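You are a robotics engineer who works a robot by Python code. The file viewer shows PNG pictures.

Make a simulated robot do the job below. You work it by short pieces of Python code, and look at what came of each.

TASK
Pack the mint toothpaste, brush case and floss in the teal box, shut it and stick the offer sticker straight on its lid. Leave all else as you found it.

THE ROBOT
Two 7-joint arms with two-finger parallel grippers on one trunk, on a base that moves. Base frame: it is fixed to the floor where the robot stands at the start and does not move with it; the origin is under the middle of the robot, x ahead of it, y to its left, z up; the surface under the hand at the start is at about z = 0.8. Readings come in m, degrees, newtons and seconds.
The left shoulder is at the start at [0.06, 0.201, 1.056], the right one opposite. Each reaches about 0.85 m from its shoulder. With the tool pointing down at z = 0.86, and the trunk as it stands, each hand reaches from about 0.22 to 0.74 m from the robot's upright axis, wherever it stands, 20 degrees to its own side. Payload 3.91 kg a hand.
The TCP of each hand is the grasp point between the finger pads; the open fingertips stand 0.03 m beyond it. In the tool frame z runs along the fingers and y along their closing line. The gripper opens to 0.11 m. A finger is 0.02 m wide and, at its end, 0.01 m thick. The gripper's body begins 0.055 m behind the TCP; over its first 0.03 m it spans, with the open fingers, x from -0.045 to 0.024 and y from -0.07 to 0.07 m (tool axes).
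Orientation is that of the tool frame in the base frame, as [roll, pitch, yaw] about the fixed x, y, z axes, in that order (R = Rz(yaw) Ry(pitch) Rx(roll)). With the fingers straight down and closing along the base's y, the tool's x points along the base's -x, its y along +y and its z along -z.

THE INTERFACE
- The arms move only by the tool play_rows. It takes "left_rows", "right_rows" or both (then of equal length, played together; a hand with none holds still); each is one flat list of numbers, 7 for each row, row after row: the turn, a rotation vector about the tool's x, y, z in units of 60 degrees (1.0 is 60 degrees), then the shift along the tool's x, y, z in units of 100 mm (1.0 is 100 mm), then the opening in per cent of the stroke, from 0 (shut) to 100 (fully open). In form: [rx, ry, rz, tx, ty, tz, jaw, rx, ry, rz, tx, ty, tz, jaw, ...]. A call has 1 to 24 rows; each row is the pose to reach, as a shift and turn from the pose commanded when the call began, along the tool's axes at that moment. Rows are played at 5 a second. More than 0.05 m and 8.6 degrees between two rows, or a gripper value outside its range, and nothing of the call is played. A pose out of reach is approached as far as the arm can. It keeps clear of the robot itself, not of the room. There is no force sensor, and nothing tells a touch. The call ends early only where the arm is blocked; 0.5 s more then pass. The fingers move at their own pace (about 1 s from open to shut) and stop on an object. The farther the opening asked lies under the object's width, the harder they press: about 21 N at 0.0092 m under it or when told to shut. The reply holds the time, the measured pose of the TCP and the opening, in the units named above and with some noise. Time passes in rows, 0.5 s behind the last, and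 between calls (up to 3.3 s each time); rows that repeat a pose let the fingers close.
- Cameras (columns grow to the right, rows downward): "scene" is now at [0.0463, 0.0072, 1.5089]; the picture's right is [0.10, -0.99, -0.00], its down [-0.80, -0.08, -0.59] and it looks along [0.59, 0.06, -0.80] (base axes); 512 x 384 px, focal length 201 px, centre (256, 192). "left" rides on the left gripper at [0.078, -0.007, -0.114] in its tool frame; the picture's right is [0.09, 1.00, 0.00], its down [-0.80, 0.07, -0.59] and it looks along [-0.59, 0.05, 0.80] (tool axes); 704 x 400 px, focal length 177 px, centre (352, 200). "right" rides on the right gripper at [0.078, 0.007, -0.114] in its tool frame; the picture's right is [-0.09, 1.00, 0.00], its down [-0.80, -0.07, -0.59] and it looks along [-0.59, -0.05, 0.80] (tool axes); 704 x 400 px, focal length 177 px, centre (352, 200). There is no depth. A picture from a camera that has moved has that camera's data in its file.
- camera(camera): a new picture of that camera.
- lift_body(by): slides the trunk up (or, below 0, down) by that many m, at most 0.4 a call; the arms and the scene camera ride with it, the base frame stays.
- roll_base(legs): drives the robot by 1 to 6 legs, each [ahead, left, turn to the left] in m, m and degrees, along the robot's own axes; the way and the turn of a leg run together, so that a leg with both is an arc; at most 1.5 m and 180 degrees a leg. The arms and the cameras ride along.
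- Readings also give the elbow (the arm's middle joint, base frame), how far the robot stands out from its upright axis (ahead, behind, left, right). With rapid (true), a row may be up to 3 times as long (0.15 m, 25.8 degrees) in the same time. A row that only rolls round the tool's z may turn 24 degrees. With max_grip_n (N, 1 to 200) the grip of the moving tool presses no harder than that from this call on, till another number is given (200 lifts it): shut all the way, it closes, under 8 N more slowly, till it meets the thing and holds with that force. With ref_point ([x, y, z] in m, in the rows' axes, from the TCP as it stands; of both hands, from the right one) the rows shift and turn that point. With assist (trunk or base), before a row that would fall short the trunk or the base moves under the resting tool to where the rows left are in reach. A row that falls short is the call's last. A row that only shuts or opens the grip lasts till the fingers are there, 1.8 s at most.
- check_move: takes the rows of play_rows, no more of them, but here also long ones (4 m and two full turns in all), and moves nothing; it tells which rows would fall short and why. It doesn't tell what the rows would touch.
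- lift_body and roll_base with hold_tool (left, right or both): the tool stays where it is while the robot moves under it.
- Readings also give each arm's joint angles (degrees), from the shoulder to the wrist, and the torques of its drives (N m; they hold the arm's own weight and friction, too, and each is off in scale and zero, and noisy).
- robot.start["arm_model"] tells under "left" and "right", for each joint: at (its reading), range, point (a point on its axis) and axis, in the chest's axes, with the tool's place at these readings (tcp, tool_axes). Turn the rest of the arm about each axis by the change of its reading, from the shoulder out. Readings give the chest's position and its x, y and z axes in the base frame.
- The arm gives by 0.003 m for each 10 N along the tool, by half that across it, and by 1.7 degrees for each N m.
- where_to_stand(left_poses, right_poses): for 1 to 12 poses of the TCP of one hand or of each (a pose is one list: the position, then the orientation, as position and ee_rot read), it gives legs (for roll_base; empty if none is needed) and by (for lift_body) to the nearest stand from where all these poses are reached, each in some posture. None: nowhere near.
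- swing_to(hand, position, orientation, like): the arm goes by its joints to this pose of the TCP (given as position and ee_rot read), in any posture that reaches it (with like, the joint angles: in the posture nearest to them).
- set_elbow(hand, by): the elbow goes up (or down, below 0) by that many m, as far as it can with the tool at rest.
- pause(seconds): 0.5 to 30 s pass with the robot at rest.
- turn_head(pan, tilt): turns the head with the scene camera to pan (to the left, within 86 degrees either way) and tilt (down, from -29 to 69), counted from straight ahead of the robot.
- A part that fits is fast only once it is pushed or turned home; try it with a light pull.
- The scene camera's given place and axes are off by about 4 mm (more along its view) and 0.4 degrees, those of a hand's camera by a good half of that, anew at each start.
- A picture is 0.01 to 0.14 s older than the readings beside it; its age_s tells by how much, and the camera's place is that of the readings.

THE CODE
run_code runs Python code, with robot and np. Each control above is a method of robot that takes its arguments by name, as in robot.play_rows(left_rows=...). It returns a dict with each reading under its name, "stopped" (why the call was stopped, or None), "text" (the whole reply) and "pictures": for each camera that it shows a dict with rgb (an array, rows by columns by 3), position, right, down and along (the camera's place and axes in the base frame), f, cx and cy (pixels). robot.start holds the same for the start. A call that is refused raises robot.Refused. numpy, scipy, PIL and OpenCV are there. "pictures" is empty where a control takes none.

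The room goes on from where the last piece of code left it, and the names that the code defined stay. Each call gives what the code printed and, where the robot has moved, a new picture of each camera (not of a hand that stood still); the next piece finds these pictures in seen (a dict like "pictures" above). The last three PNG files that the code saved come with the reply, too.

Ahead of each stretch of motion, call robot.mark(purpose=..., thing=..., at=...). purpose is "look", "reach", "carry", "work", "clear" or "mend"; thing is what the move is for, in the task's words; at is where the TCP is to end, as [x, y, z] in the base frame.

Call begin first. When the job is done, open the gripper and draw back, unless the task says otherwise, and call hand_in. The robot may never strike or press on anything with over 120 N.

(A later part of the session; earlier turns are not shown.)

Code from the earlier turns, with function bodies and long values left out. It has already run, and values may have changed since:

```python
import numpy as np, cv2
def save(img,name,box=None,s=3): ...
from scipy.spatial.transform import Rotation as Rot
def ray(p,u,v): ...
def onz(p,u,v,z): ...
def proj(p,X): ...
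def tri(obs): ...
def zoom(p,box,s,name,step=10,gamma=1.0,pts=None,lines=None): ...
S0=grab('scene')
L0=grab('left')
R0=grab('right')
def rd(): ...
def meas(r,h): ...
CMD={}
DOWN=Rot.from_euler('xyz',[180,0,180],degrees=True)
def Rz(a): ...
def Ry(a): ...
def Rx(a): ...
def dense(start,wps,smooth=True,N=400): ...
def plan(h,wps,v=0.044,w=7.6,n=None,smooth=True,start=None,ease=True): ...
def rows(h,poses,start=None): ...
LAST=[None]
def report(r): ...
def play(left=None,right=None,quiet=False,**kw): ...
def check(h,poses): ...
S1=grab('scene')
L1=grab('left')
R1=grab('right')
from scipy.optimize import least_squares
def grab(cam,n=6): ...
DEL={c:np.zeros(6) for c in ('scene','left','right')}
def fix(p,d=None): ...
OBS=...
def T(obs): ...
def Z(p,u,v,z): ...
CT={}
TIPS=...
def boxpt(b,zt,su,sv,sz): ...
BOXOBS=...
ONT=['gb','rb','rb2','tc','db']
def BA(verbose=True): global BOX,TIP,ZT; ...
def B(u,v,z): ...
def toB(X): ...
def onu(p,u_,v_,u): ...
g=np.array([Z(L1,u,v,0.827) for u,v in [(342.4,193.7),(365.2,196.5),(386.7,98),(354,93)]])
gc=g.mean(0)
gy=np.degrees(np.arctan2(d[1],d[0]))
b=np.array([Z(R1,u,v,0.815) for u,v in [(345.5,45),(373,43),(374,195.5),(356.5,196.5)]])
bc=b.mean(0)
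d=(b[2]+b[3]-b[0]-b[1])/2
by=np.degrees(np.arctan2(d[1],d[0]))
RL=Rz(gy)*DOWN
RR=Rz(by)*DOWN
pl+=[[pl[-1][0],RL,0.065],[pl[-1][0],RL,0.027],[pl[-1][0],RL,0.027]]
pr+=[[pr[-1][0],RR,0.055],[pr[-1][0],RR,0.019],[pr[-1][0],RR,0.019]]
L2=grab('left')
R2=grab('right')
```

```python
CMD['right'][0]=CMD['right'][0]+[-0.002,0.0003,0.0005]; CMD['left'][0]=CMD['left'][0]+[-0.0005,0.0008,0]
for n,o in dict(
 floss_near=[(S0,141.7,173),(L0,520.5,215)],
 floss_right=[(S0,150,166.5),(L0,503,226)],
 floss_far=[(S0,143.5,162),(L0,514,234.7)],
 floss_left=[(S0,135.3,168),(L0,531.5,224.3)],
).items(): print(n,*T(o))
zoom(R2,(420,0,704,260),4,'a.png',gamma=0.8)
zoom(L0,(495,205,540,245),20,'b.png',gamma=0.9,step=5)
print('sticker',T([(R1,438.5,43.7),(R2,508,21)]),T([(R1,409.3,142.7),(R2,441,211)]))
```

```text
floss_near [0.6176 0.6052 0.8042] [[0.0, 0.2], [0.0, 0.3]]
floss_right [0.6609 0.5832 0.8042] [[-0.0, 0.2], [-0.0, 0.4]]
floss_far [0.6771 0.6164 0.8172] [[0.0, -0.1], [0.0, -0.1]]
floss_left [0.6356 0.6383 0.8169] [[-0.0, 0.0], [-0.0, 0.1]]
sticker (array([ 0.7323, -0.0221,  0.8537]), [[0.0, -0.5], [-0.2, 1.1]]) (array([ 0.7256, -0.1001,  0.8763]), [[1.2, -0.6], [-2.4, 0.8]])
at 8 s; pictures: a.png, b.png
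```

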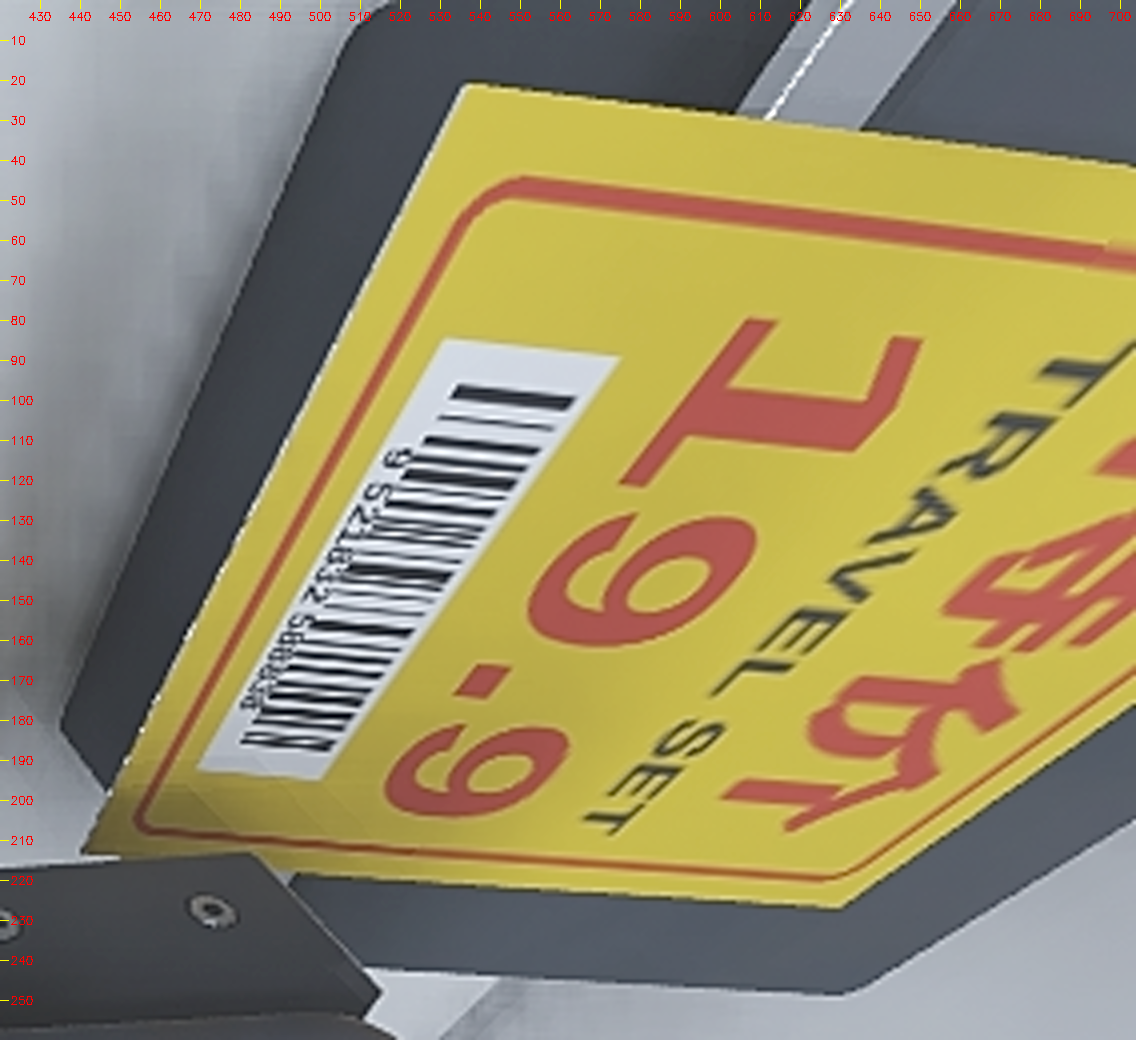

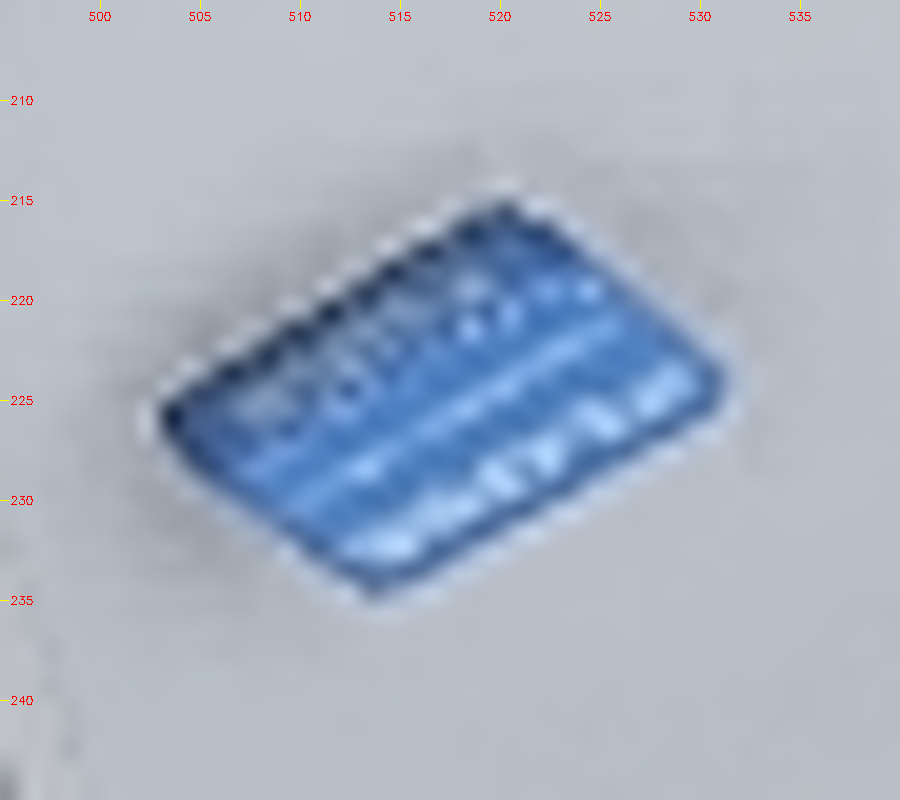

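```python
YB=np.degrees(BOX[2])
RLb=Rz(YB-90)*DOWN
tp=B(-0.024,-0.022,0.8395)
robot.mark(purpose='carry',thing='mint toothpaste',at=tp.tolist())
p0=CMD['left'][0]
pl=plan('left',[(p0+[0.002,-0.012,0.055],RL,0.027),((0.37,0.52,0.95),Rz(-35)*DOWN,0.027),(B(-0.028,0.05,0.945),RLb,0.027),(B(-0.024,-0.022,0.915),RLb,0.027)],ease=False)
pl+=plan('left',[(tp,RLb,0.027)],start=pl[-1],v=0.022)
p0=CMD['right'][0]
RRb=Rz(YB)*Ry(-20)*Rz(-90)*DOWN
print(RRb.as_matrix())
pr=plan('right',[(p0+[-0.008,-0.004,0.055],RR,0.019),((0.58,-0.16,0.945),RR,0.019),((0.43,-0.13,0.955),RRb,0.019)],n=len(pl))
print(len(pl))
check('left',pl);check('right',pr)
r=play(pl,pr)
L3=grab('left');S3=grab('scene');R3=grab('right')
```

```text
[[-0.0604  0.938   0.3414]
 [ 0.9982  0.0568  0.0207]
 [ 0.      0.342  -0.9397]]
21
21 every row is in reach
21 every row is in reach
left [0.4017 0.1196 0.8402] err mm [-1.9 -2.3  0.7] deg [-0.   0.1  0.1] open 0.027 q [-14.9, 42.5, -3.5, 114.9, -34.5, 31.7, -43.3] tau [-4.28, -11.3, 1.51, -2.61, -0.12, 0.11, 0.01]
right [ 0.431  -0.1301  0.9548] err mm [ 1.  -0.1 -0.2] deg [ 0.2  0.3 -0.1] open 0.0291 q [-37.1, 23.6, -23.2, 121.1, -32.6, 26.1, 128.0] tau [-3.88, -7.29, 1.08, -5.31, -0.02, -0.28, 0.06]
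t 13.4 stopped None chest [0.0019, 0.0004, 1.0571]
at 13 s; pictures: scene, right, left
```

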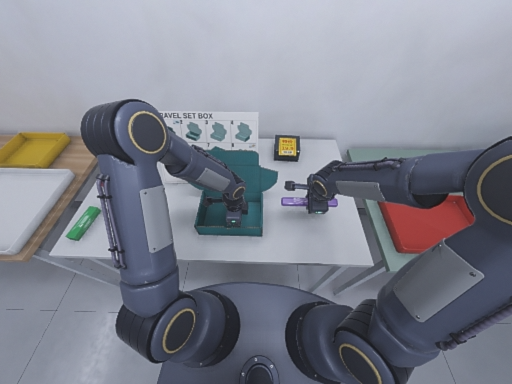

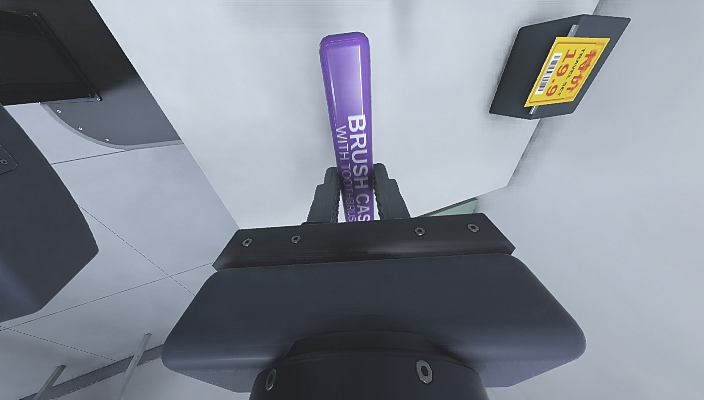

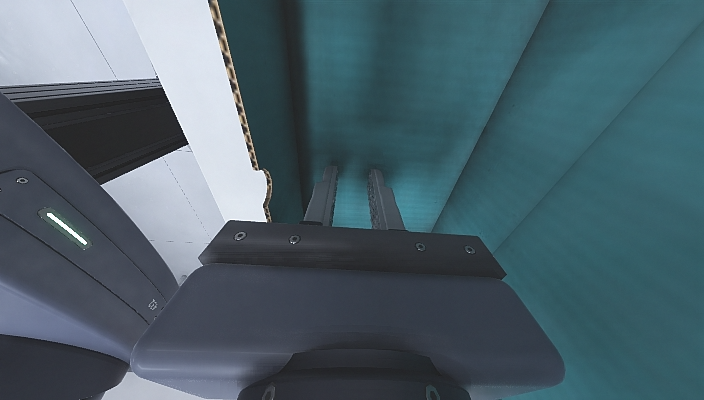

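```python
print(set(rows('left',pl)[6::7]))
zoom(S3,(55,195,115,250),16,'a.png',step=5)
zoom(L2,(300,70,430,240),6,'b.png')
print(LAST[0]['text'])
```

```text
{24.545454545454547}
time: 13.4
left_position: [0.4017, 0.1196, 0.8402]
left_ee_rot: [-179.9, 0.0, 93.6]
left_opening: 0.027
left_joint angles: [-14.9, 42.5, -3.5, 114.9, -34.5, 31.7, -43.3]
left_joint torques: [-4.28, -11.3, 1.51, -2.61, -0.12, 0.11, 0.01]
left_elbow: [0.2818, 0.2281, 1.3116]
right_position: [0.431, -0.1301, 0.9548]
right_ee_rot: [160.3, -0.2, 93.4]
right_opening: 0.0291
right_joint angles: [-37.1, 23.6, -23.2, 121.1, -32.6, 26.1, 128.0]
right_joint torques: [-3.88, -7.29, 1.08, -5.31, -0.02, -0.28, 0.06]
right_elbow: [0.169, -0.2313, 1.3767]
left joints allow a turn about the tool's z of: [150.0, -300.0]
right joints allow a turn about the tool's z of: [130.0, -330.0]
trunk travel left (down, up): [-0.5, 0.09]
robot x, y, heading: [-0.0009, -0.0013, -0.1]
stands out: [0.466, 0.287, 0.295, 0.298]
chest position: [0.0019, 0.0004, 1.0571]
chest axes: [[1.0, 0.0, -0.0018], [0.0, 1.0, 0.0], [0.0018, 0.0, 1.0]]
head pan, tilt: [5.8, 53.4]
at 13 s; pictures: a.png, b.png
```

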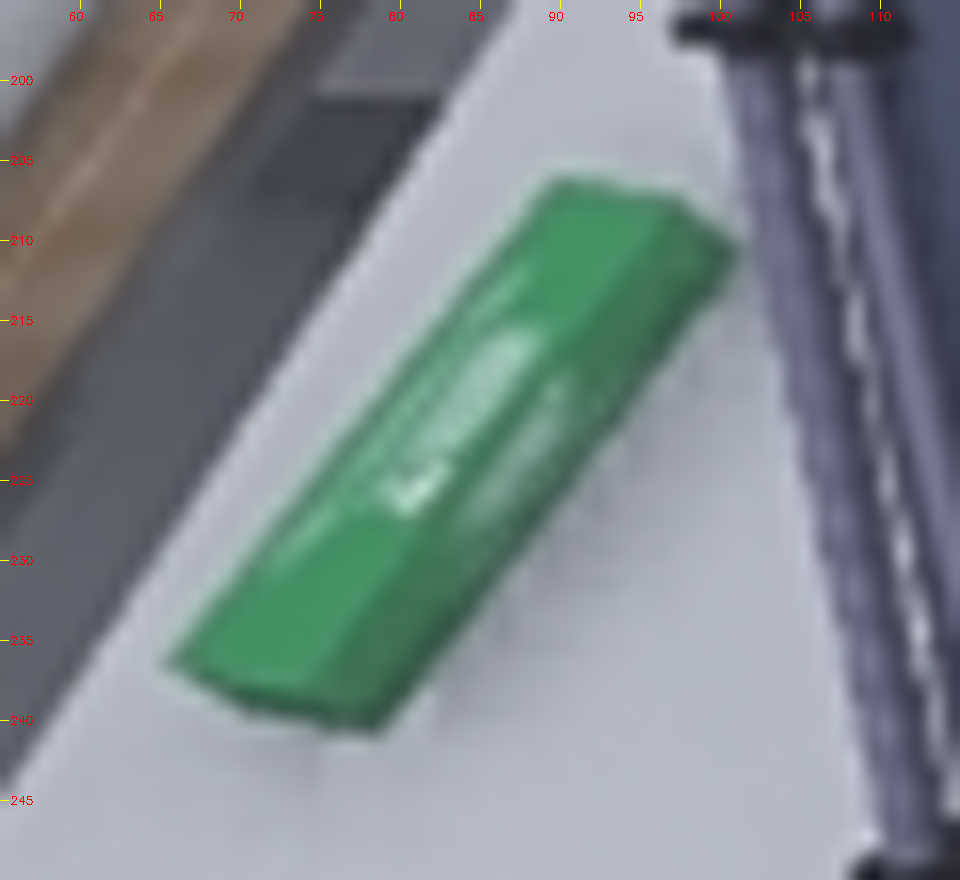

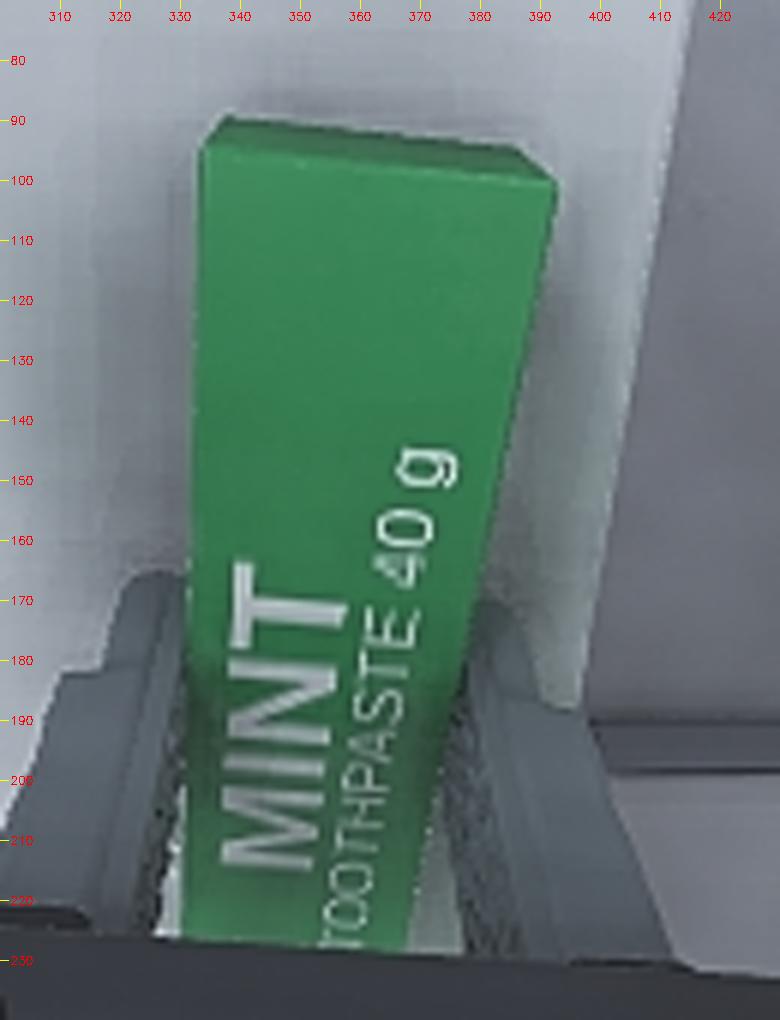

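```python
g=np.array([Z(S3,u,v,0.827) for u,v in [(97,207.3),(89.5,206),(65.3,236.3),(75,238.3)]]);gc=g.mean(0)
d=(g[0]+g[1]-g[2]-g[3])/2;gy=np.degrees(np.arctan2(d[1],d[0]));print(g,gc,gy,np.linalg.norm(d))
print(Z(S3,101,211,0.8),Z(S3,79,241,0.8))
RL=Rz(gy)*DOWN
robot.mark(purpose='mend',thing='mint toothpaste',at=[gc[0],gc[1],0.89])
pl=plan('left',[(B(-0.024,-0.018,0.90),RLb,0.027),(B(-0.03,0.06,0.935),Rz(YB-80)*DOWN,0.035),((0.355,0.56,0.94),Rz(-20)*DOWN,0.06),((gc[0],gc[1],0.89),RL,0.065)])
r=play(pl)
L4=grab('left')
zoom(L4,(290,50,430,240),6,'a.png')
```

```text
[[0.4089 0.6882 0.827 ]
 [0.412  0.7219 0.827 ]
 [0.2803 0.7346 0.827 ]
 [0.2763 0.6943 0.827 ]] [0.3444 0.7098 0.827 ] -4.0847250387152645 0.13250337493564143
[0.4077 0.6886 0.8   ] [0.2766 0.6998 0.8   ]
left [0.3435 0.7093 0.8899] err mm [-0.9 -0.5 -0.1] deg [-0.  -0.1 -0. ] open 0.0649 q [48.9, 44.3, -21.3, 53.5, 6.2, 66.1, -68.0] tau [-3.52, -18.18, -1.2, -5.61, -0.21, 0.02, 0.05]
right [ 0.4308 -0.1287  0.9553] err mm [0.8 1.3 0.3] deg [ 0.1  0.3 -0.1] open 0.0291 q [-37.1, 23.4, -23.1, 121.0, -32.5, 26.4, 127.9] tau [-3.42, -7.86, 0.86, -4.88, -0.1, -0.38, 0.05]
t 17.9 stopped None chest [0.0023, 0.0021, 1.0555]
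at 18 s; pictures: scene, left, a.png
```

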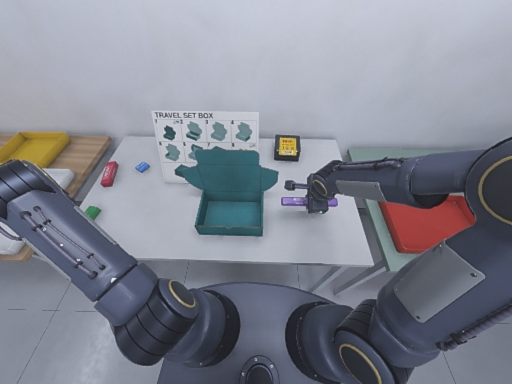

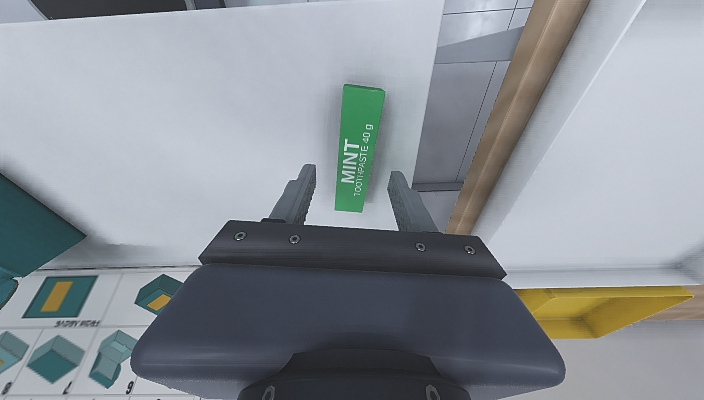

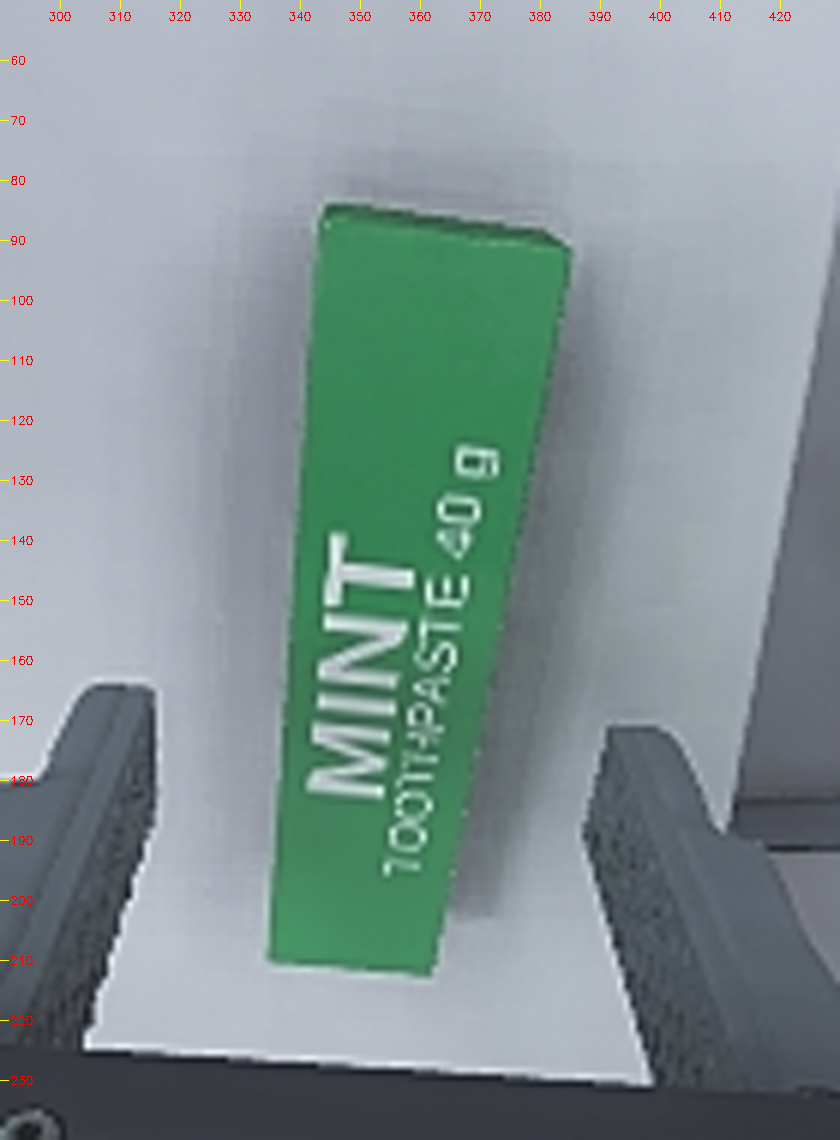

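```python
g=np.array([Z(L4,u,v,0.827) for u,v in [(334.7,210),(362,212.5),(385.3,91.7),(343.2,87)]]);gc=g.mean(0)
d=(g[0]+g[1]-g[2]-g[3])/2;gy=np.degrees(np.arctan2(d[1],d[0]));print(g,gc,gy,np.linalg.norm(d))
RL=Rz(gy)*DOWN
p=np.array([gc[0]+0.0005,gc[1],0.8335])
robot.mark(purpose='mend',thing='mint toothpaste',at=p.tolist())
pl=plan('left',[(p,RL,0.06)],v=0.022)
pl+=[[p,RL,0.06],[p,RL,0.0]]
r=play(pl)
robot.mark(purpose='carry',thing='mint toothpaste',at=(p+[0,-0.005,0.06]).tolist())
r=play(plan('left',[(p+[0,-0.005,0.06],RL,0.0)],v=0.022))
L5=grab('left')
```

```text
[[0.4103 0.6859 0.827 ]
 [0.4138 0.7209 0.827 ]
 [0.2805 0.7336 0.827 ]
 [0.2778 0.6984 0.827 ]] [0.3456 0.7097 0.827 ] -5.430068275466782 0.13353538520105906
left [0.3439 0.709  0.8338] err mm [-2.2 -0.7  0.3] deg [-0.3  0.1  0.3] open 0.0346 q [50.7, 49.7, -20.1, 53.3, 6.7, 60.9, -69.2] tau [-3.47, -18.22, -0.82, -5.01, -0.09, 0.23, 0.02]
right [ 0.4308 -0.1287  0.9553] err mm [0.8 1.3 0.3] deg [ 0.1  0.3 -0.1] open 0.0291 q [-37.1, 23.4, -23.1, 121.0, -32.5, 26.4, 127.9] tau [-3.47, -8.06, 1.12, -4.9, -0.08, -0.37, 0.02]
t 19.7 stopped None chest [0.0023, 0.0021, 1.0555]
left [0.3451 0.7046 0.893 ] err mm [-1.  -0.1 -0.5] deg [-0.3  0.1  0.3] open 0.0346 q [48.6, 43.6, -20.7, 54.2, 5.2, 66.4, -68.3] tau [-3.37, -17.63, -0.87, -6.17, -0.14, 0.18, 0.02]
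right [ 0.4307 -0.1289  0.9553] err mm [0.7 1.1 0.3] deg [ 0.1  0.3 -0.1] open 0.0291 q [-37.1, 23.4, -23.1, 121.0, -32.5, 26.4, 127.9] tau [-3.71, -7.48, 1.03, -5.05, -0.05, -0.36, 0.02]
t 20.7 stopped None chest [0.0022, 0.002, 1.0554]
at 21 s; pictures: scene, left
```

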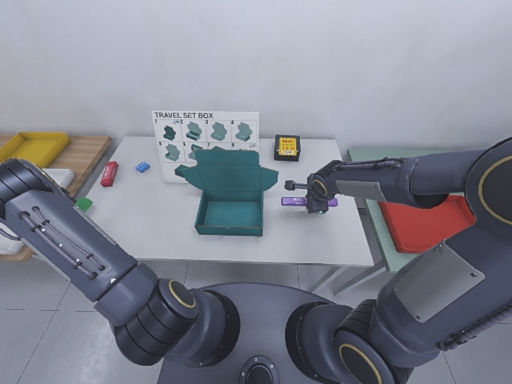

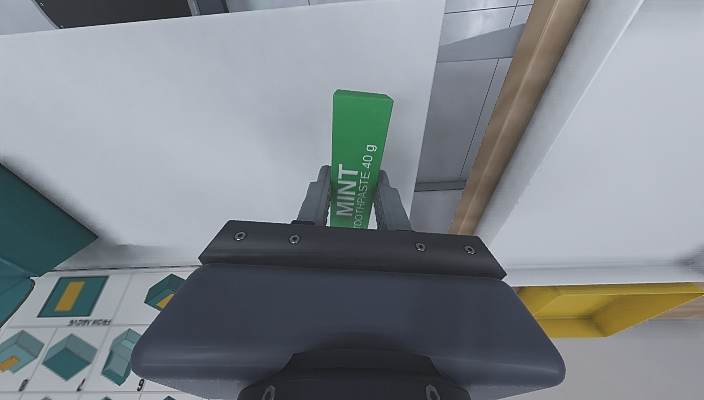

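```python
tp=B(-0.023,-0.020,0.8365)
robot.mark(purpose='carry',thing='mint toothpaste',at=tp.tolist())
pl=plan('left',[((0.365,0.52,0.935),Rz(-33)*DOWN,0),(B(-0.028,0.06,0.94),RLb,0),(B(-0.023,-0.020,0.912),RLb,0)],v=0.04)
pl=pl[:-1]+plan('left',[(tp,RLb,0)],start=pl[-2],v=0.022)
print(len(pl))
r=play(pl)
L6=grab('left')
```

```text
22
left [0.4021 0.1215 0.8387] err mm [-2.4 -2.4  2.2] deg [-0.2 -0.3 -0.1] open 0.0346 q [-15.8, 42.5, -5.3, 115.1, -32.6, 30.5, -45.6] tau [-3.81, -11.05, 1.1, -2.65, -0.22, 0.03, -0.04]
right [ 0.4306 -0.1296  0.9559] err mm [0.6 0.4 0.9] deg [ 0.2  0.3 -0.1] open 0.0291 q [-37.2, 23.5, -23.2, 121.1, -32.5, 26.4, 128.0] tau [-3.54, -7.95, 0.89, -5.0, -0.09, -0.36, 0.03]
t 26.1 stopped None chest [0.0011, -0.0004, 1.0558]
at 26 s; pictures: scene, left
```

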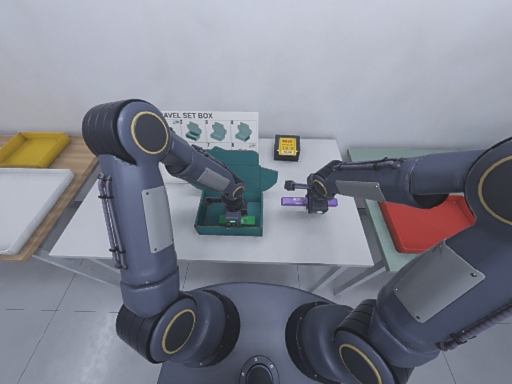

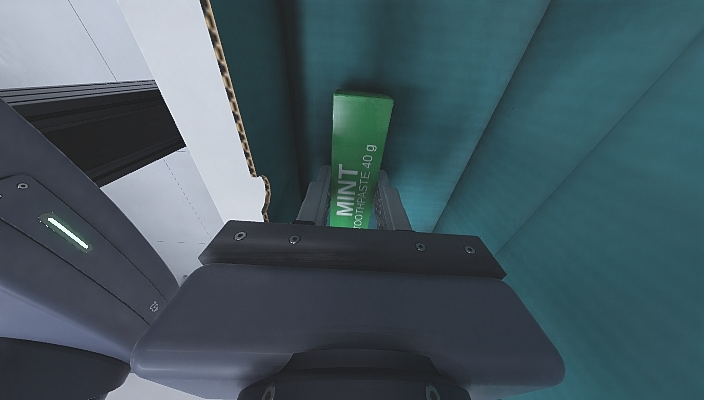

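```python
bl=Z(S1,164.5,183.5,0.8); print('bl',bl,Z(L0,485,197,0.8)); e1=Z(L1,30,238,0.8);e2=Z(L1,200,242,0.8);print(e1,e2)
ey=(e2-e1)/np.linalg.norm(e2-e1)
def planeof(p,a,b):
    o,d1=ray(fix(p),*a);_,d2=ray(fix(p),*b);n=np.cross(d1,d2);return o,n/np.linalg.norm(n)
def hit(p,uv,pl_):
    o,d=ray(fix(p),*uv);return o+d*((pl_[0]-o)@pl_[1])/(d@pl_[1])
plR=planeof(R0,(586,334.5),(704,329))
TL=hit(S1,(151,111),plR);TR=hit(S1,(259,112),plR);print('top',TL,TR)
AM=robot.start['arm_model']
def fk(h,q,chest=np.array([0.0018,0.0005,1.0555])):
    m=AM[h];R=Rot.identity();t=np.zeros(3);pts=[]
    for i in range(7):
        a=np.array(m['axis'][i]);c=np.array(m['point'][i]);pts.append(R.apply(c)+t+chest)
        Ri=Rot.from_rotvec(a/np.linalg.norm(a)*np.radians(q[i]-m['at'][i]))
        t=R.apply(c-Ri.apply(c))+t;R=R*Ri
    return R.apply(m['tcp'])+t+chest,R*Rot.from_matrix(np.array(m['tool_axes']).T),pts
def ik(h,p,R,q0,chest=np.array([0.0018,0.0005,1.0555])):
    rg=np.array(AM[h]['range']);q0=np.clip(np.array(q0,float),rg[:,0]+1.1,rg[:,1]-1.1)
    def f(q):
        a,b,_=fk(h,q,chest);return np.r_[(a-p)*1000,(b*R.inv()).as_rotvec(degrees=True)*3,(q-q0)*0.01]
    s=least_squares(f,q0,bounds=(rg[:,0]+1,rg[:,1]-1));return s.x,np.linalg.norm(f(s.x)[:6])
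print(fk('left',LAST[0]['left_joint angles'])[0],LAST[0]['left_position'])
fl=np.array([0.648,0.611,0.808])
def Rfloss(az,t): return Rz(az)*Ry(-t)*DOWN
for az,t in ((63,25),(63,28),(53,24),(55,26),(35,22),(-27,35)):
    R=Rfloss(az,t);p=fl+[0,0,0.002]-R.apply([0,0,0.024])
    q,e=ik('left',p,R,[40,70,-10,20,10,70,-20]);pts=fk('left',q)[2]
    print(az,t,p,q.round(0),round(e,1),'wrist',pts[5],'elbow',pts[3],'cam',p+R.apply([0.09,0,-0.114]),np.linalg.norm(pts[5]-pts[1]))
```

```text
bl [0.5701 0.4796 0.8   ] [0.5714 0.4833 0.8   ]
[0.5985 0.0808 0.8   ] [0.58   0.4279 0.8   ]
top [0.7194 0.4873 1.0642] [0.7531 0.0693 1.061 ]
[0.4019 0.1231 0.8389] [0.4021, 0.1215, 0.8387]
63 25 [0.6434 0.602  0.8318] [ 23.  73. -33.  26.   0.  52.  36.] 0.0 wrist [0.6041 0.5248 1.0176] elbow [0.3566 0.3566 1.1059] cam [0.5845 0.4864 0.897 ] 0.6335494321374645
63 28 [0.6429 0.601  0.8312] [ 21.  72. -37.  32.   2.  46.  37.] 0.0 wrist [0.5992 0.5153 1.0122] elbow [0.3604 0.3445 1.1178] cam [0.5825 0.4825 0.8896] 0.6248763004352668
53 24 [0.6421 0.6032 0.8319] [ 25.  71. -30.  29.   2.  49.  23.] 0.0 wrist [0.592  0.5367 1.0192] elbow [0.3497 0.3657 1.1163] cam [0.5647 0.5005 0.8995] 0.6292950868222503
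55 26 [0.642  0.6024 0.8316] [ 23.  70. -33.  32.   3.  46.  26.] 0.0 wrist [0.5904 0.5288 1.0158] elbow [0.3528 0.3574 1.123 ] cam [0.5669 0.4952 0.8946] 0.6240709844826751
35 22 [0.6406 0.6058 0.8323] [ 29.  69. -21.  28.   4.  51.  -1.] 0.0 wrist [0.5778 0.5618 1.0223] elbow [0.3358 0.3884 1.1157] cam [0.5373 0.5335 0.9042] 0.6311512871028458
-27 35 [0.6357 0.6172 0.8297] [ 44.  80.   1.   3.  19.  71. -78.] 11.1 wrist [0.5199 0.6575 0.9969] elbow [0.2983 0.441  1.0333] cam [0.5118 0.6804 0.8714] 0.649736734271175
at 26 s; pictures: none, as the robot has not moved
```

```python
robot.mark(purpose='clear',thing='mint toothpaste',at=B(-0.025,-0.015,0.915).tolist())
p0=CMD['left'][0]
pl=[[p0,RLb,0.045]]+plan('left',[(B(-0.025,-0.015,0.915),RLb,0.045)],start=[p0,RLb,0.045],v=0.03,ease=False)
r=play(pl,quiet=True)
RF=Rfloss(56,23)
pf=fl+[0,0,0.004]-RF.apply([0,0,0.025])
hov=pf-RF.apply([0,0,0.03])+[-0.005,0,0.04]
pl=plan('left',[((0.375,0.26,0.955),Rz(-50)*DOWN,0.055),((0.40,0.44,0.96),Rz(0)*Ry(-8)*DOWN,0.065),(hov,RF,0.078)],w=8.2)
bp=B(0.028,0.001,0.841)
robot.mark(purpose='carry',thing='brush case',at=bp.tolist())
pr=plan('right',[(B(0.005,-0.06,0.95),RRb,0.019),(B(0.015,0.001,0.915),RRb,0.019)],v=0.032)
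pr=pr[:-1]+plan('right',[(bp,RRb,0.019)],start=pr[-2],v=0.018)
pr=[CMD['right']]*(len(pl)-len(pr))+pr
print(len(pl),len(pr))
check('left',pl);check('right',pr)
print(min(a[0][1]-b[0][1] for a,b in zip(pl,pr)))
r=play(pl,pr)
L7=grab('left');R7=grab('right');S7=grab('scene')
zoom(L7,(290,100,430,240),7,'a.png')
```

```text
20 20
20 every row is in reach
20 right hand would fall short: row 9, 10, 11, 12, 13, 14, 15, 16, 17, 18, 19, 20 (row 9: the arm would meet the other arm; short by 0.018 m and 0.0 degrees; the last pose is in reach with the trunk moved by -0.35 m; with assist the robot looks for a place from which the rows are in reach)
0.2745828659100019
left [0.6317 0.5934 0.9041] err mm [0.7 0.2 1.5] deg [-0.1 -0.1  0.1] open 0.0776 q [18.8, 61.5, -35.1, 36.4, 5.1, 53.7, 23.8] tau [-6.15, -18.63, -1.43, -6.48, -0.25, -0.26, 0.02]
right [0.4554 0.148  0.8417] err mm [1.3 0.  0.7] deg [ 0.1  0.3 -0.1] open 0.0291 q [-55.4, 67.1, -16.2, 86.8, -25.1, 29.7, 154.2] tau [-4.4, -17.03, -0.51, -4.9, -0.12, -0.23, 0.05]
t 33.8 stopped None chest [0.0032, 0.0016, 1.0567]
at 34 s; pictures: scene, right, left, a.png
```

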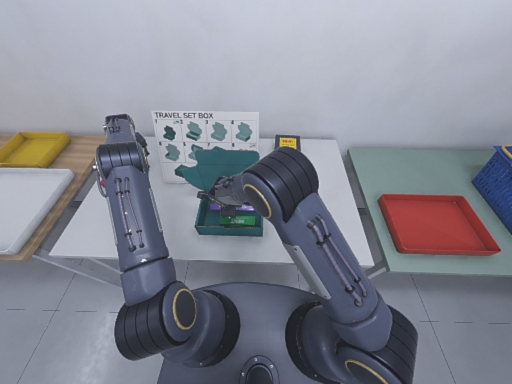

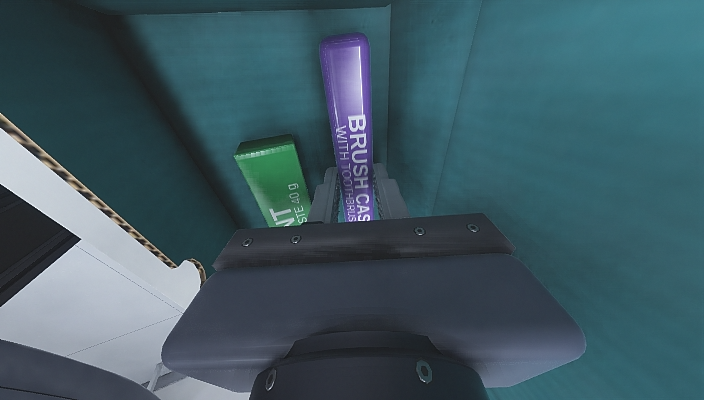

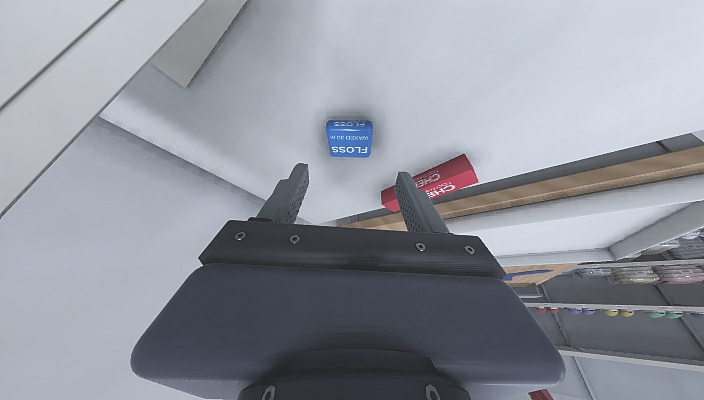

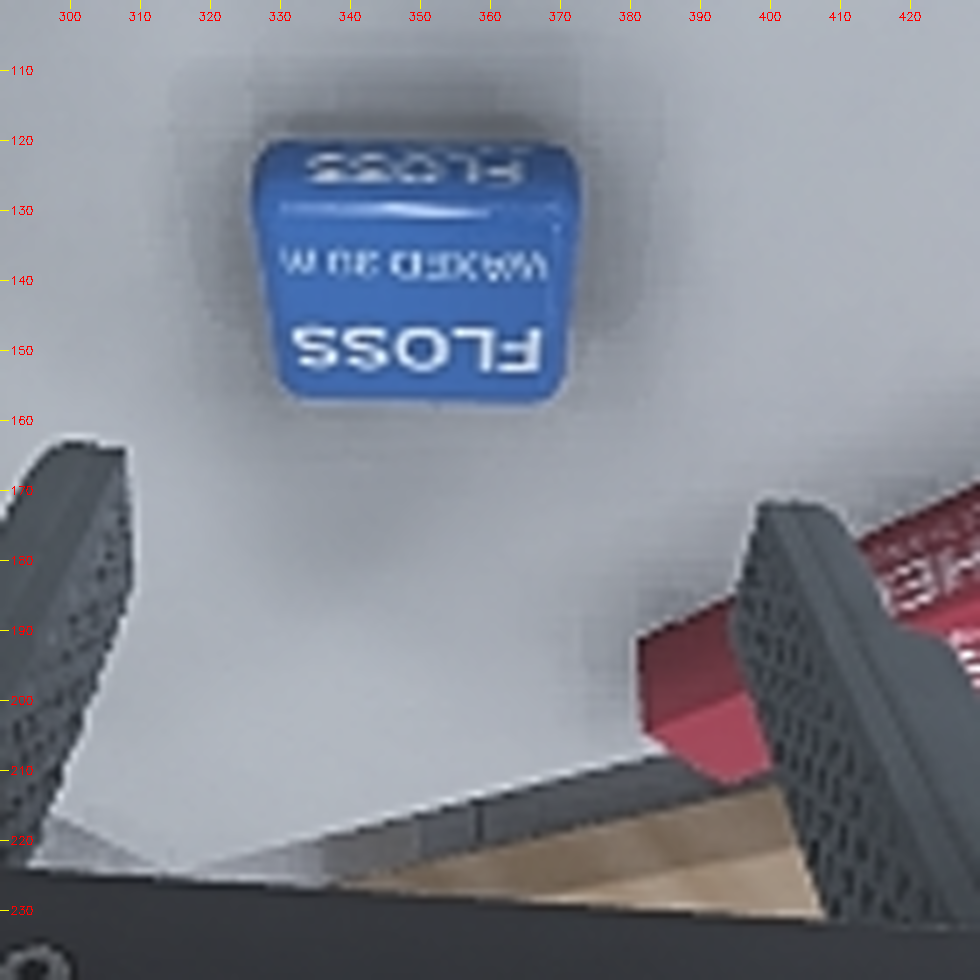

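```python
f4=np.array([Z(L7,u,v,0.8155) for u,v in [(326.3,129.5),(373,129.5),(370.7,157.8),(330.3,157.2)]]);fc=f4.mean(0)
d=f4[1]+f4[2]-f4[0]-f4[3];print(f4,fc,np.degrees(np.arctan2(d[1],d[0]))-90,np.linalg.norm(d)/2,np.linalg.norm(f4[2]+f4[3]-f4[0]-f4[1])/2)
print(Z(L7,349,120,0.802),Z(L7,349,129.5,0.8155),Z(L7,349,129.5,0.818))
print('paste end',toB(Z(R7,234,156,0.83)),toB(Z(R7,294,143,0.83)),'floor corners',toB(Z(R7,390,5,0.803)),toB(Z(R7,124,11,0.803)))
print('brush end',toB(Z(R7,345,33,0.815)))
zoom(S7,(170,140,290,245),9,'a.png',gamma=0.7,step=5,pts=[boxpt(BOX,ZT,a,b,c) for a in (-1,1) for b in (-1,1) for c in (0,1)])
zoom(R7,(60,0,520,260),3,'b.png',gamma=0.6,step=20)
```

```text
[[0.6639 0.5869 0.8155]
 [0.6197 0.6099 0.8155]
 [0.6389 0.6472 0.8155]
 [0.6842 0.623  0.8155]] [0.6517 0.6168 0.8155] 62.17467568643582 0.0505926663107226 0.04166194675733856
[0.6419 0.5963 0.802 ] [0.6423 0.5982 0.8155] [0.6412 0.5965 0.818 ]
paste end [-0.0428  0.0434  0.83  ] [-0.0069  0.0442  0.83  ] floor corners [0.0749 0.1099 0.803 ] [-0.0651  0.1104  0.803 ]
brush end [0.0388 0.0965 0.815 ]
at 34 s; pictures: a.png, b.png
```

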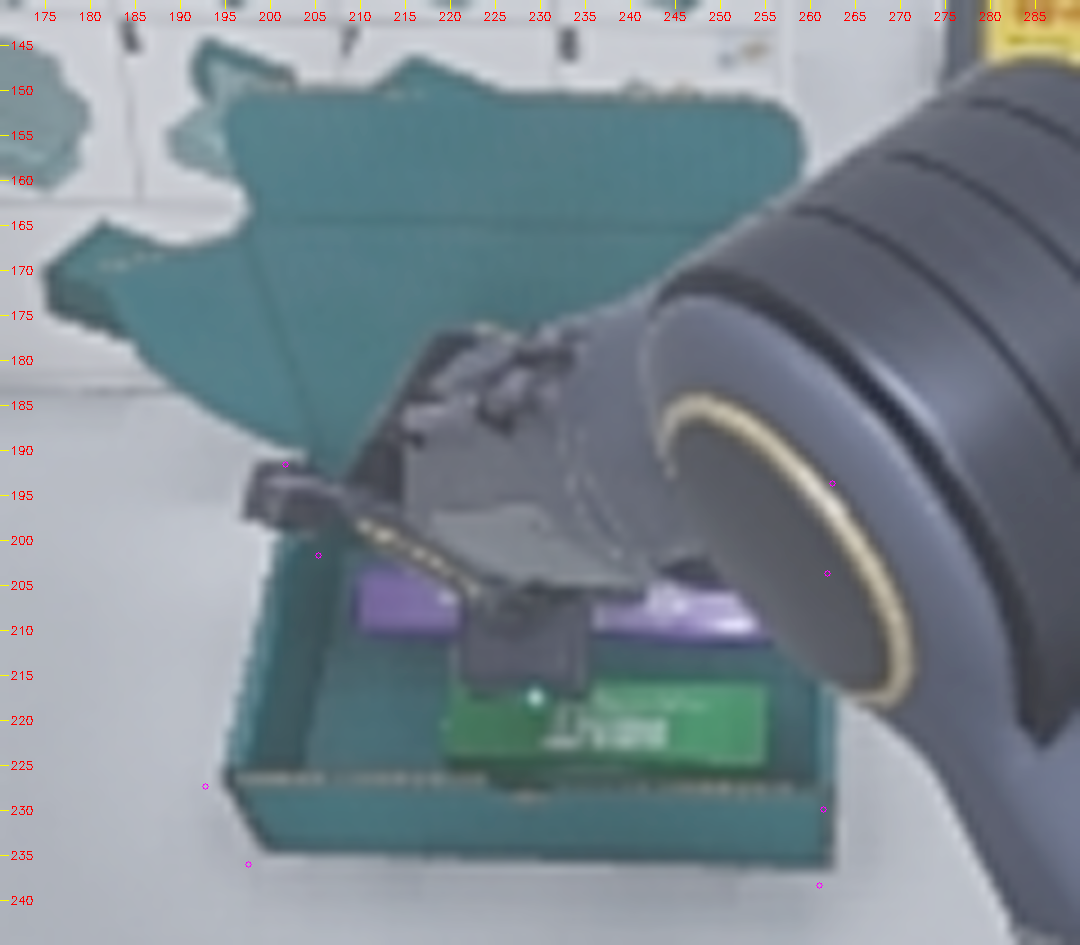

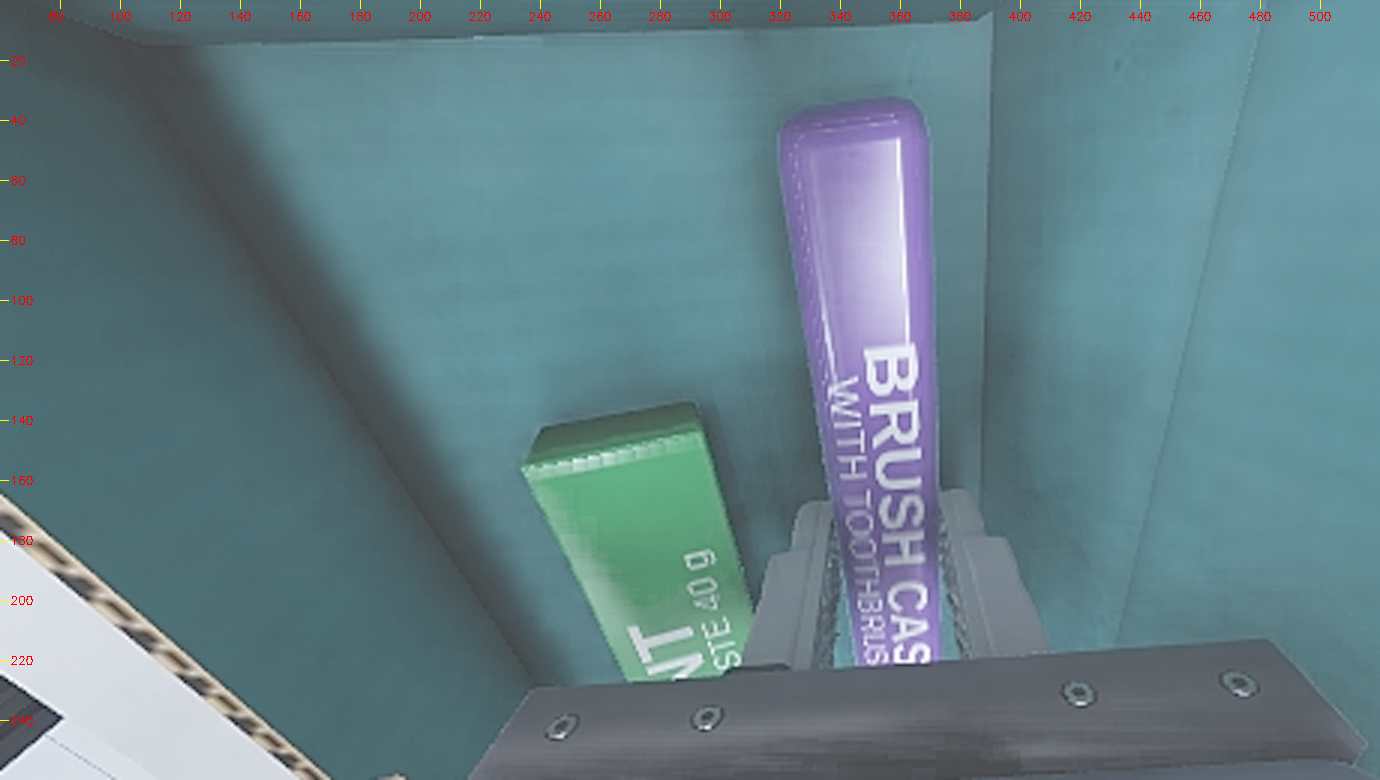

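```python
fl=np.array([0.6512,0.616,0.809])
RF=Rfloss(60,23)
pf=fl+[0,0,0.002]-RF.apply([0,0,0.025])+[-0.0005,0,-0.001]
print(pf,'tip',pf+RF.apply([0.01,0,0.03]),'cam',pf+RF.apply([0.09,0,-0.114]))
robot.mark(purpose='reach',thing='floss',at=pf.tolist())
pl=plan('left',[(pf+[-0.004,-0.007,0.025],RF,0.074),(pf,RF,0.072)],v=0.018)
n=len(pl)
p0=CMD['right'][0]
pr=[[p0,RRb,0.037]]*4+plan('right',[(B(0.004,-0.003,0.905),RRb,0.037)],start=[p0,RRb,0.037],n=n-2)
pl+=[[pf,RF,0.072],[pf,RF,0.0]]
print(len(pl),len(pr));check('left',pl)
r=play(pl,pr)
L8=grab('left');R8=grab('right')
```

```text
[0.6458 0.6075 0.833 ] tip [0.6471 0.6097 0.8015] cam [0.5821 0.4972 0.9028]
8 8
8 every row is in reach
left [0.6463 0.6075 0.8332] err mm [ 0.5 -0.   0.2] deg [-0.3  0.1  0. ] open 0.0511 q [25.2, 74.3, -35.1, 20.2, 5.8, 56.8, 29.9] tau [-5.98, -19.56, -1.18, -5.59, -0.32, -0.1, -0.01]
right [0.4303 0.1436 0.9054] err mm [-0.1  1.1  0.4] deg [-0.1  0.1  0. ] open 0.037 q [-58.6, 57.3, -15.1, 91.6, -25.5, 35.6, 154.5] tau [-3.86, -15.54, -0.32, -5.19, -0.16, -0.25, 0.05]
t 36.4 stopped None chest [0.0017, 0.0016, 1.055]
at 36 s; pictures: scene, right, left
```

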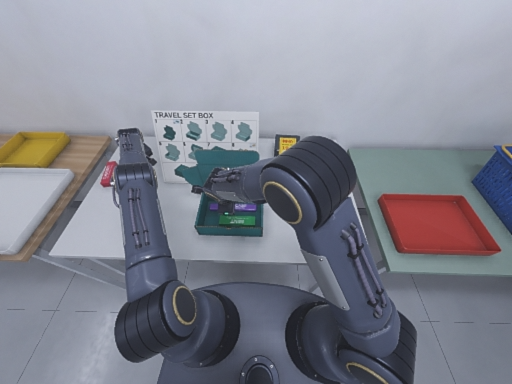

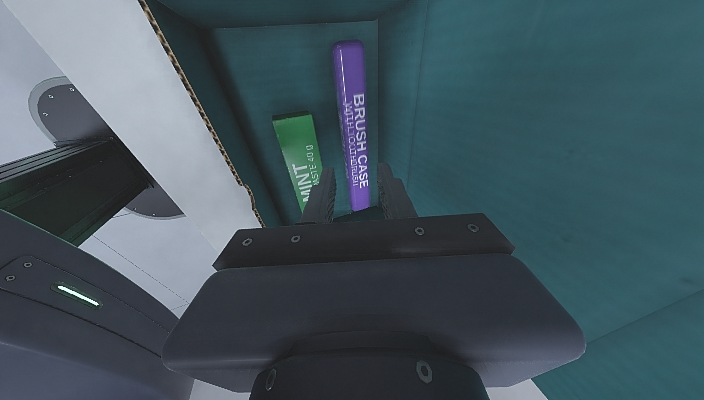

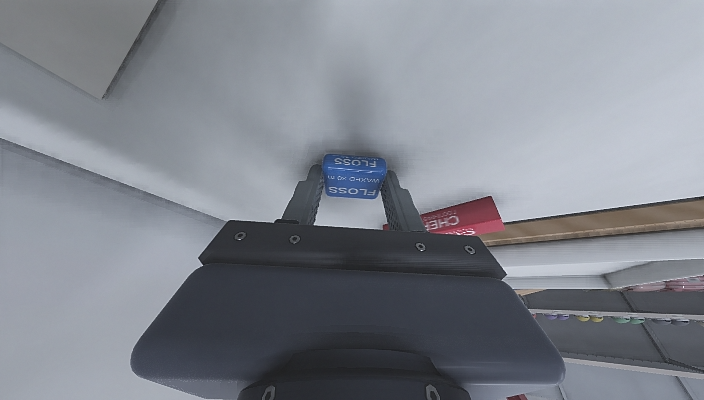

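```python
RB=Rz(YB)
HU,HZ,WV=0.076,0.872,0.107
def wdir(sg,phi): return np.array([-np.sin(np.radians(phi)),sg*np.cos(np.radians(phi)),0])
def ndir(sg,phi): return np.array([-np.cos(np.radians(phi)),-sg*np.sin(np.radians(phi)),0])
def Rwing(sg,phi,t):
    w=wdir(sg,phi);ct,st=np.cos(np.radians(t)),np.sin(np.radians(t));k=np.array([0,0,1.])
    z=-w*ct-k*st;x=-w*st+k*ct
    return RB*Rot.from_matrix(np.stack([x,np.cross(z,x),z],1))
def wingpose(sg,phi,t,d,s,g):
    R=Rwing(sg,phi,t);tip=B(*(np.array([HU,sg*WV,HZ+s])+d*wdir(sg,phi)))
    return [tip-R.apply([0,0,0.03]),R,g]
for t in (30,45):
  for h,sg,q0 in (('left',1,[10,40,20,100,-60,60,100]),('right',-1,[-10,40,-20,100,-60,60,120])):
    for phi in (0,45,60):
        p,R,_=wingpose(sg,phi,t,0.033,0.095,0.007);q,e=ik(h,p,R,q0);q0=q;pts=fk(h,q)[2]
        print(t,h,phi,q.round(0),round(e,1),'wrist',pts[5],'elbow',pts[3])
t=35
pre=wingpose(-1,0,t,0.085,0.125,0.03)
pr=plan('right',[(B(-0.005,-0.05,0.955),RRb,0.037),(B(0.01,-0.19,1.0),Rwing(-1,12,52),0.033),pre])
seq=pr+plan('right',[wingpose(-1,0,t,0.033,0.095,0.03)],start=pr[-1],ease=False)+[wingpose(-1,a,t,0.033,0.095,0.007) for a in (15,30,45,55)]
check('right',seq)
print(len(pr),pre[0])
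```

```text
30 left 0 [63. 52. 57. 76. -2. 79. 78.] 0.0 wrist [0.4813 0.4928 1.0844] elbow [0.182  0.495  1.1725]
30 left 45 [ 91.  37.  72. 118.  16.  22.  85.] 0.0 wrist [0.3185 0.4135 1.0844] elbow [0.057  0.4868 1.238 ]
30 left 60 [ 95.  37.  78. 130.  20.  -0.  90.] 0.0 wrist [0.284  0.3624 1.0844] elbow [0.0431 0.4847 1.2405]
30 right 0 [31. 58. 53. 89. -4. 47. 95.] 0.0 wrist [ 0.5229 -0.193   1.0845] elbow [ 0.3068 -0.3995  1.174 ]
30 right 45 [ 25.  42.  47. 125.  17. -19. 110.] 0.0 wrist [ 0.3517 -0.134   1.0845] elbow [ 0.2638 -0.3755  1.2614]
30 right 60 [ 13.  42.  45. 130.  30. -42. 114.] 0.0 wrist [ 0.3113 -0.0874  1.0845] elbow [ 0.282  -0.334   1.2734]
45 left 0 [55. 42. 48. 80. -5. 74. 80.] 0.0 wrist [0.4836 0.4555 1.1331] elbow [0.1871 0.4625 1.23  ]
45 left 45 [ 70.  19.  50. 115.  19.  29.  93.] 0.0 wrist [0.3465 0.3888 1.1331] elbow [0.0978 0.4089 1.3205]
45 left 60 [ 70.  13.  52. 124.  27.  13. 100.] 0.0 wrist [0.3173 0.3457 1.1331] elbow [0.0866 0.3837 1.3396]
45 right 0 [ 16.  48.  39.  88.  -3.  49. 101.] 0.0 wrist [ 0.5206 -0.1557  1.1332] elbow [ 0.2995 -0.3445  1.2464]
45 right 45 [-13.  29.   9. 117.  18.   3. 128.] 0.0 wrist [ 0.3765 -0.106   1.1332] elbow [ 0.2177 -0.2681  1.3472]
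45 right 60 [-40.  30. -14. 121.  37.  -6. 132.] 0.0 wrist [ 0.3424 -0.0668  1.1332] elbow [ 0.1875 -0.2     1.369 ]
18 every row is in reach
12 [ 0.5152 -0.0663  1.0142]
at 36 s; pictures: scene
```

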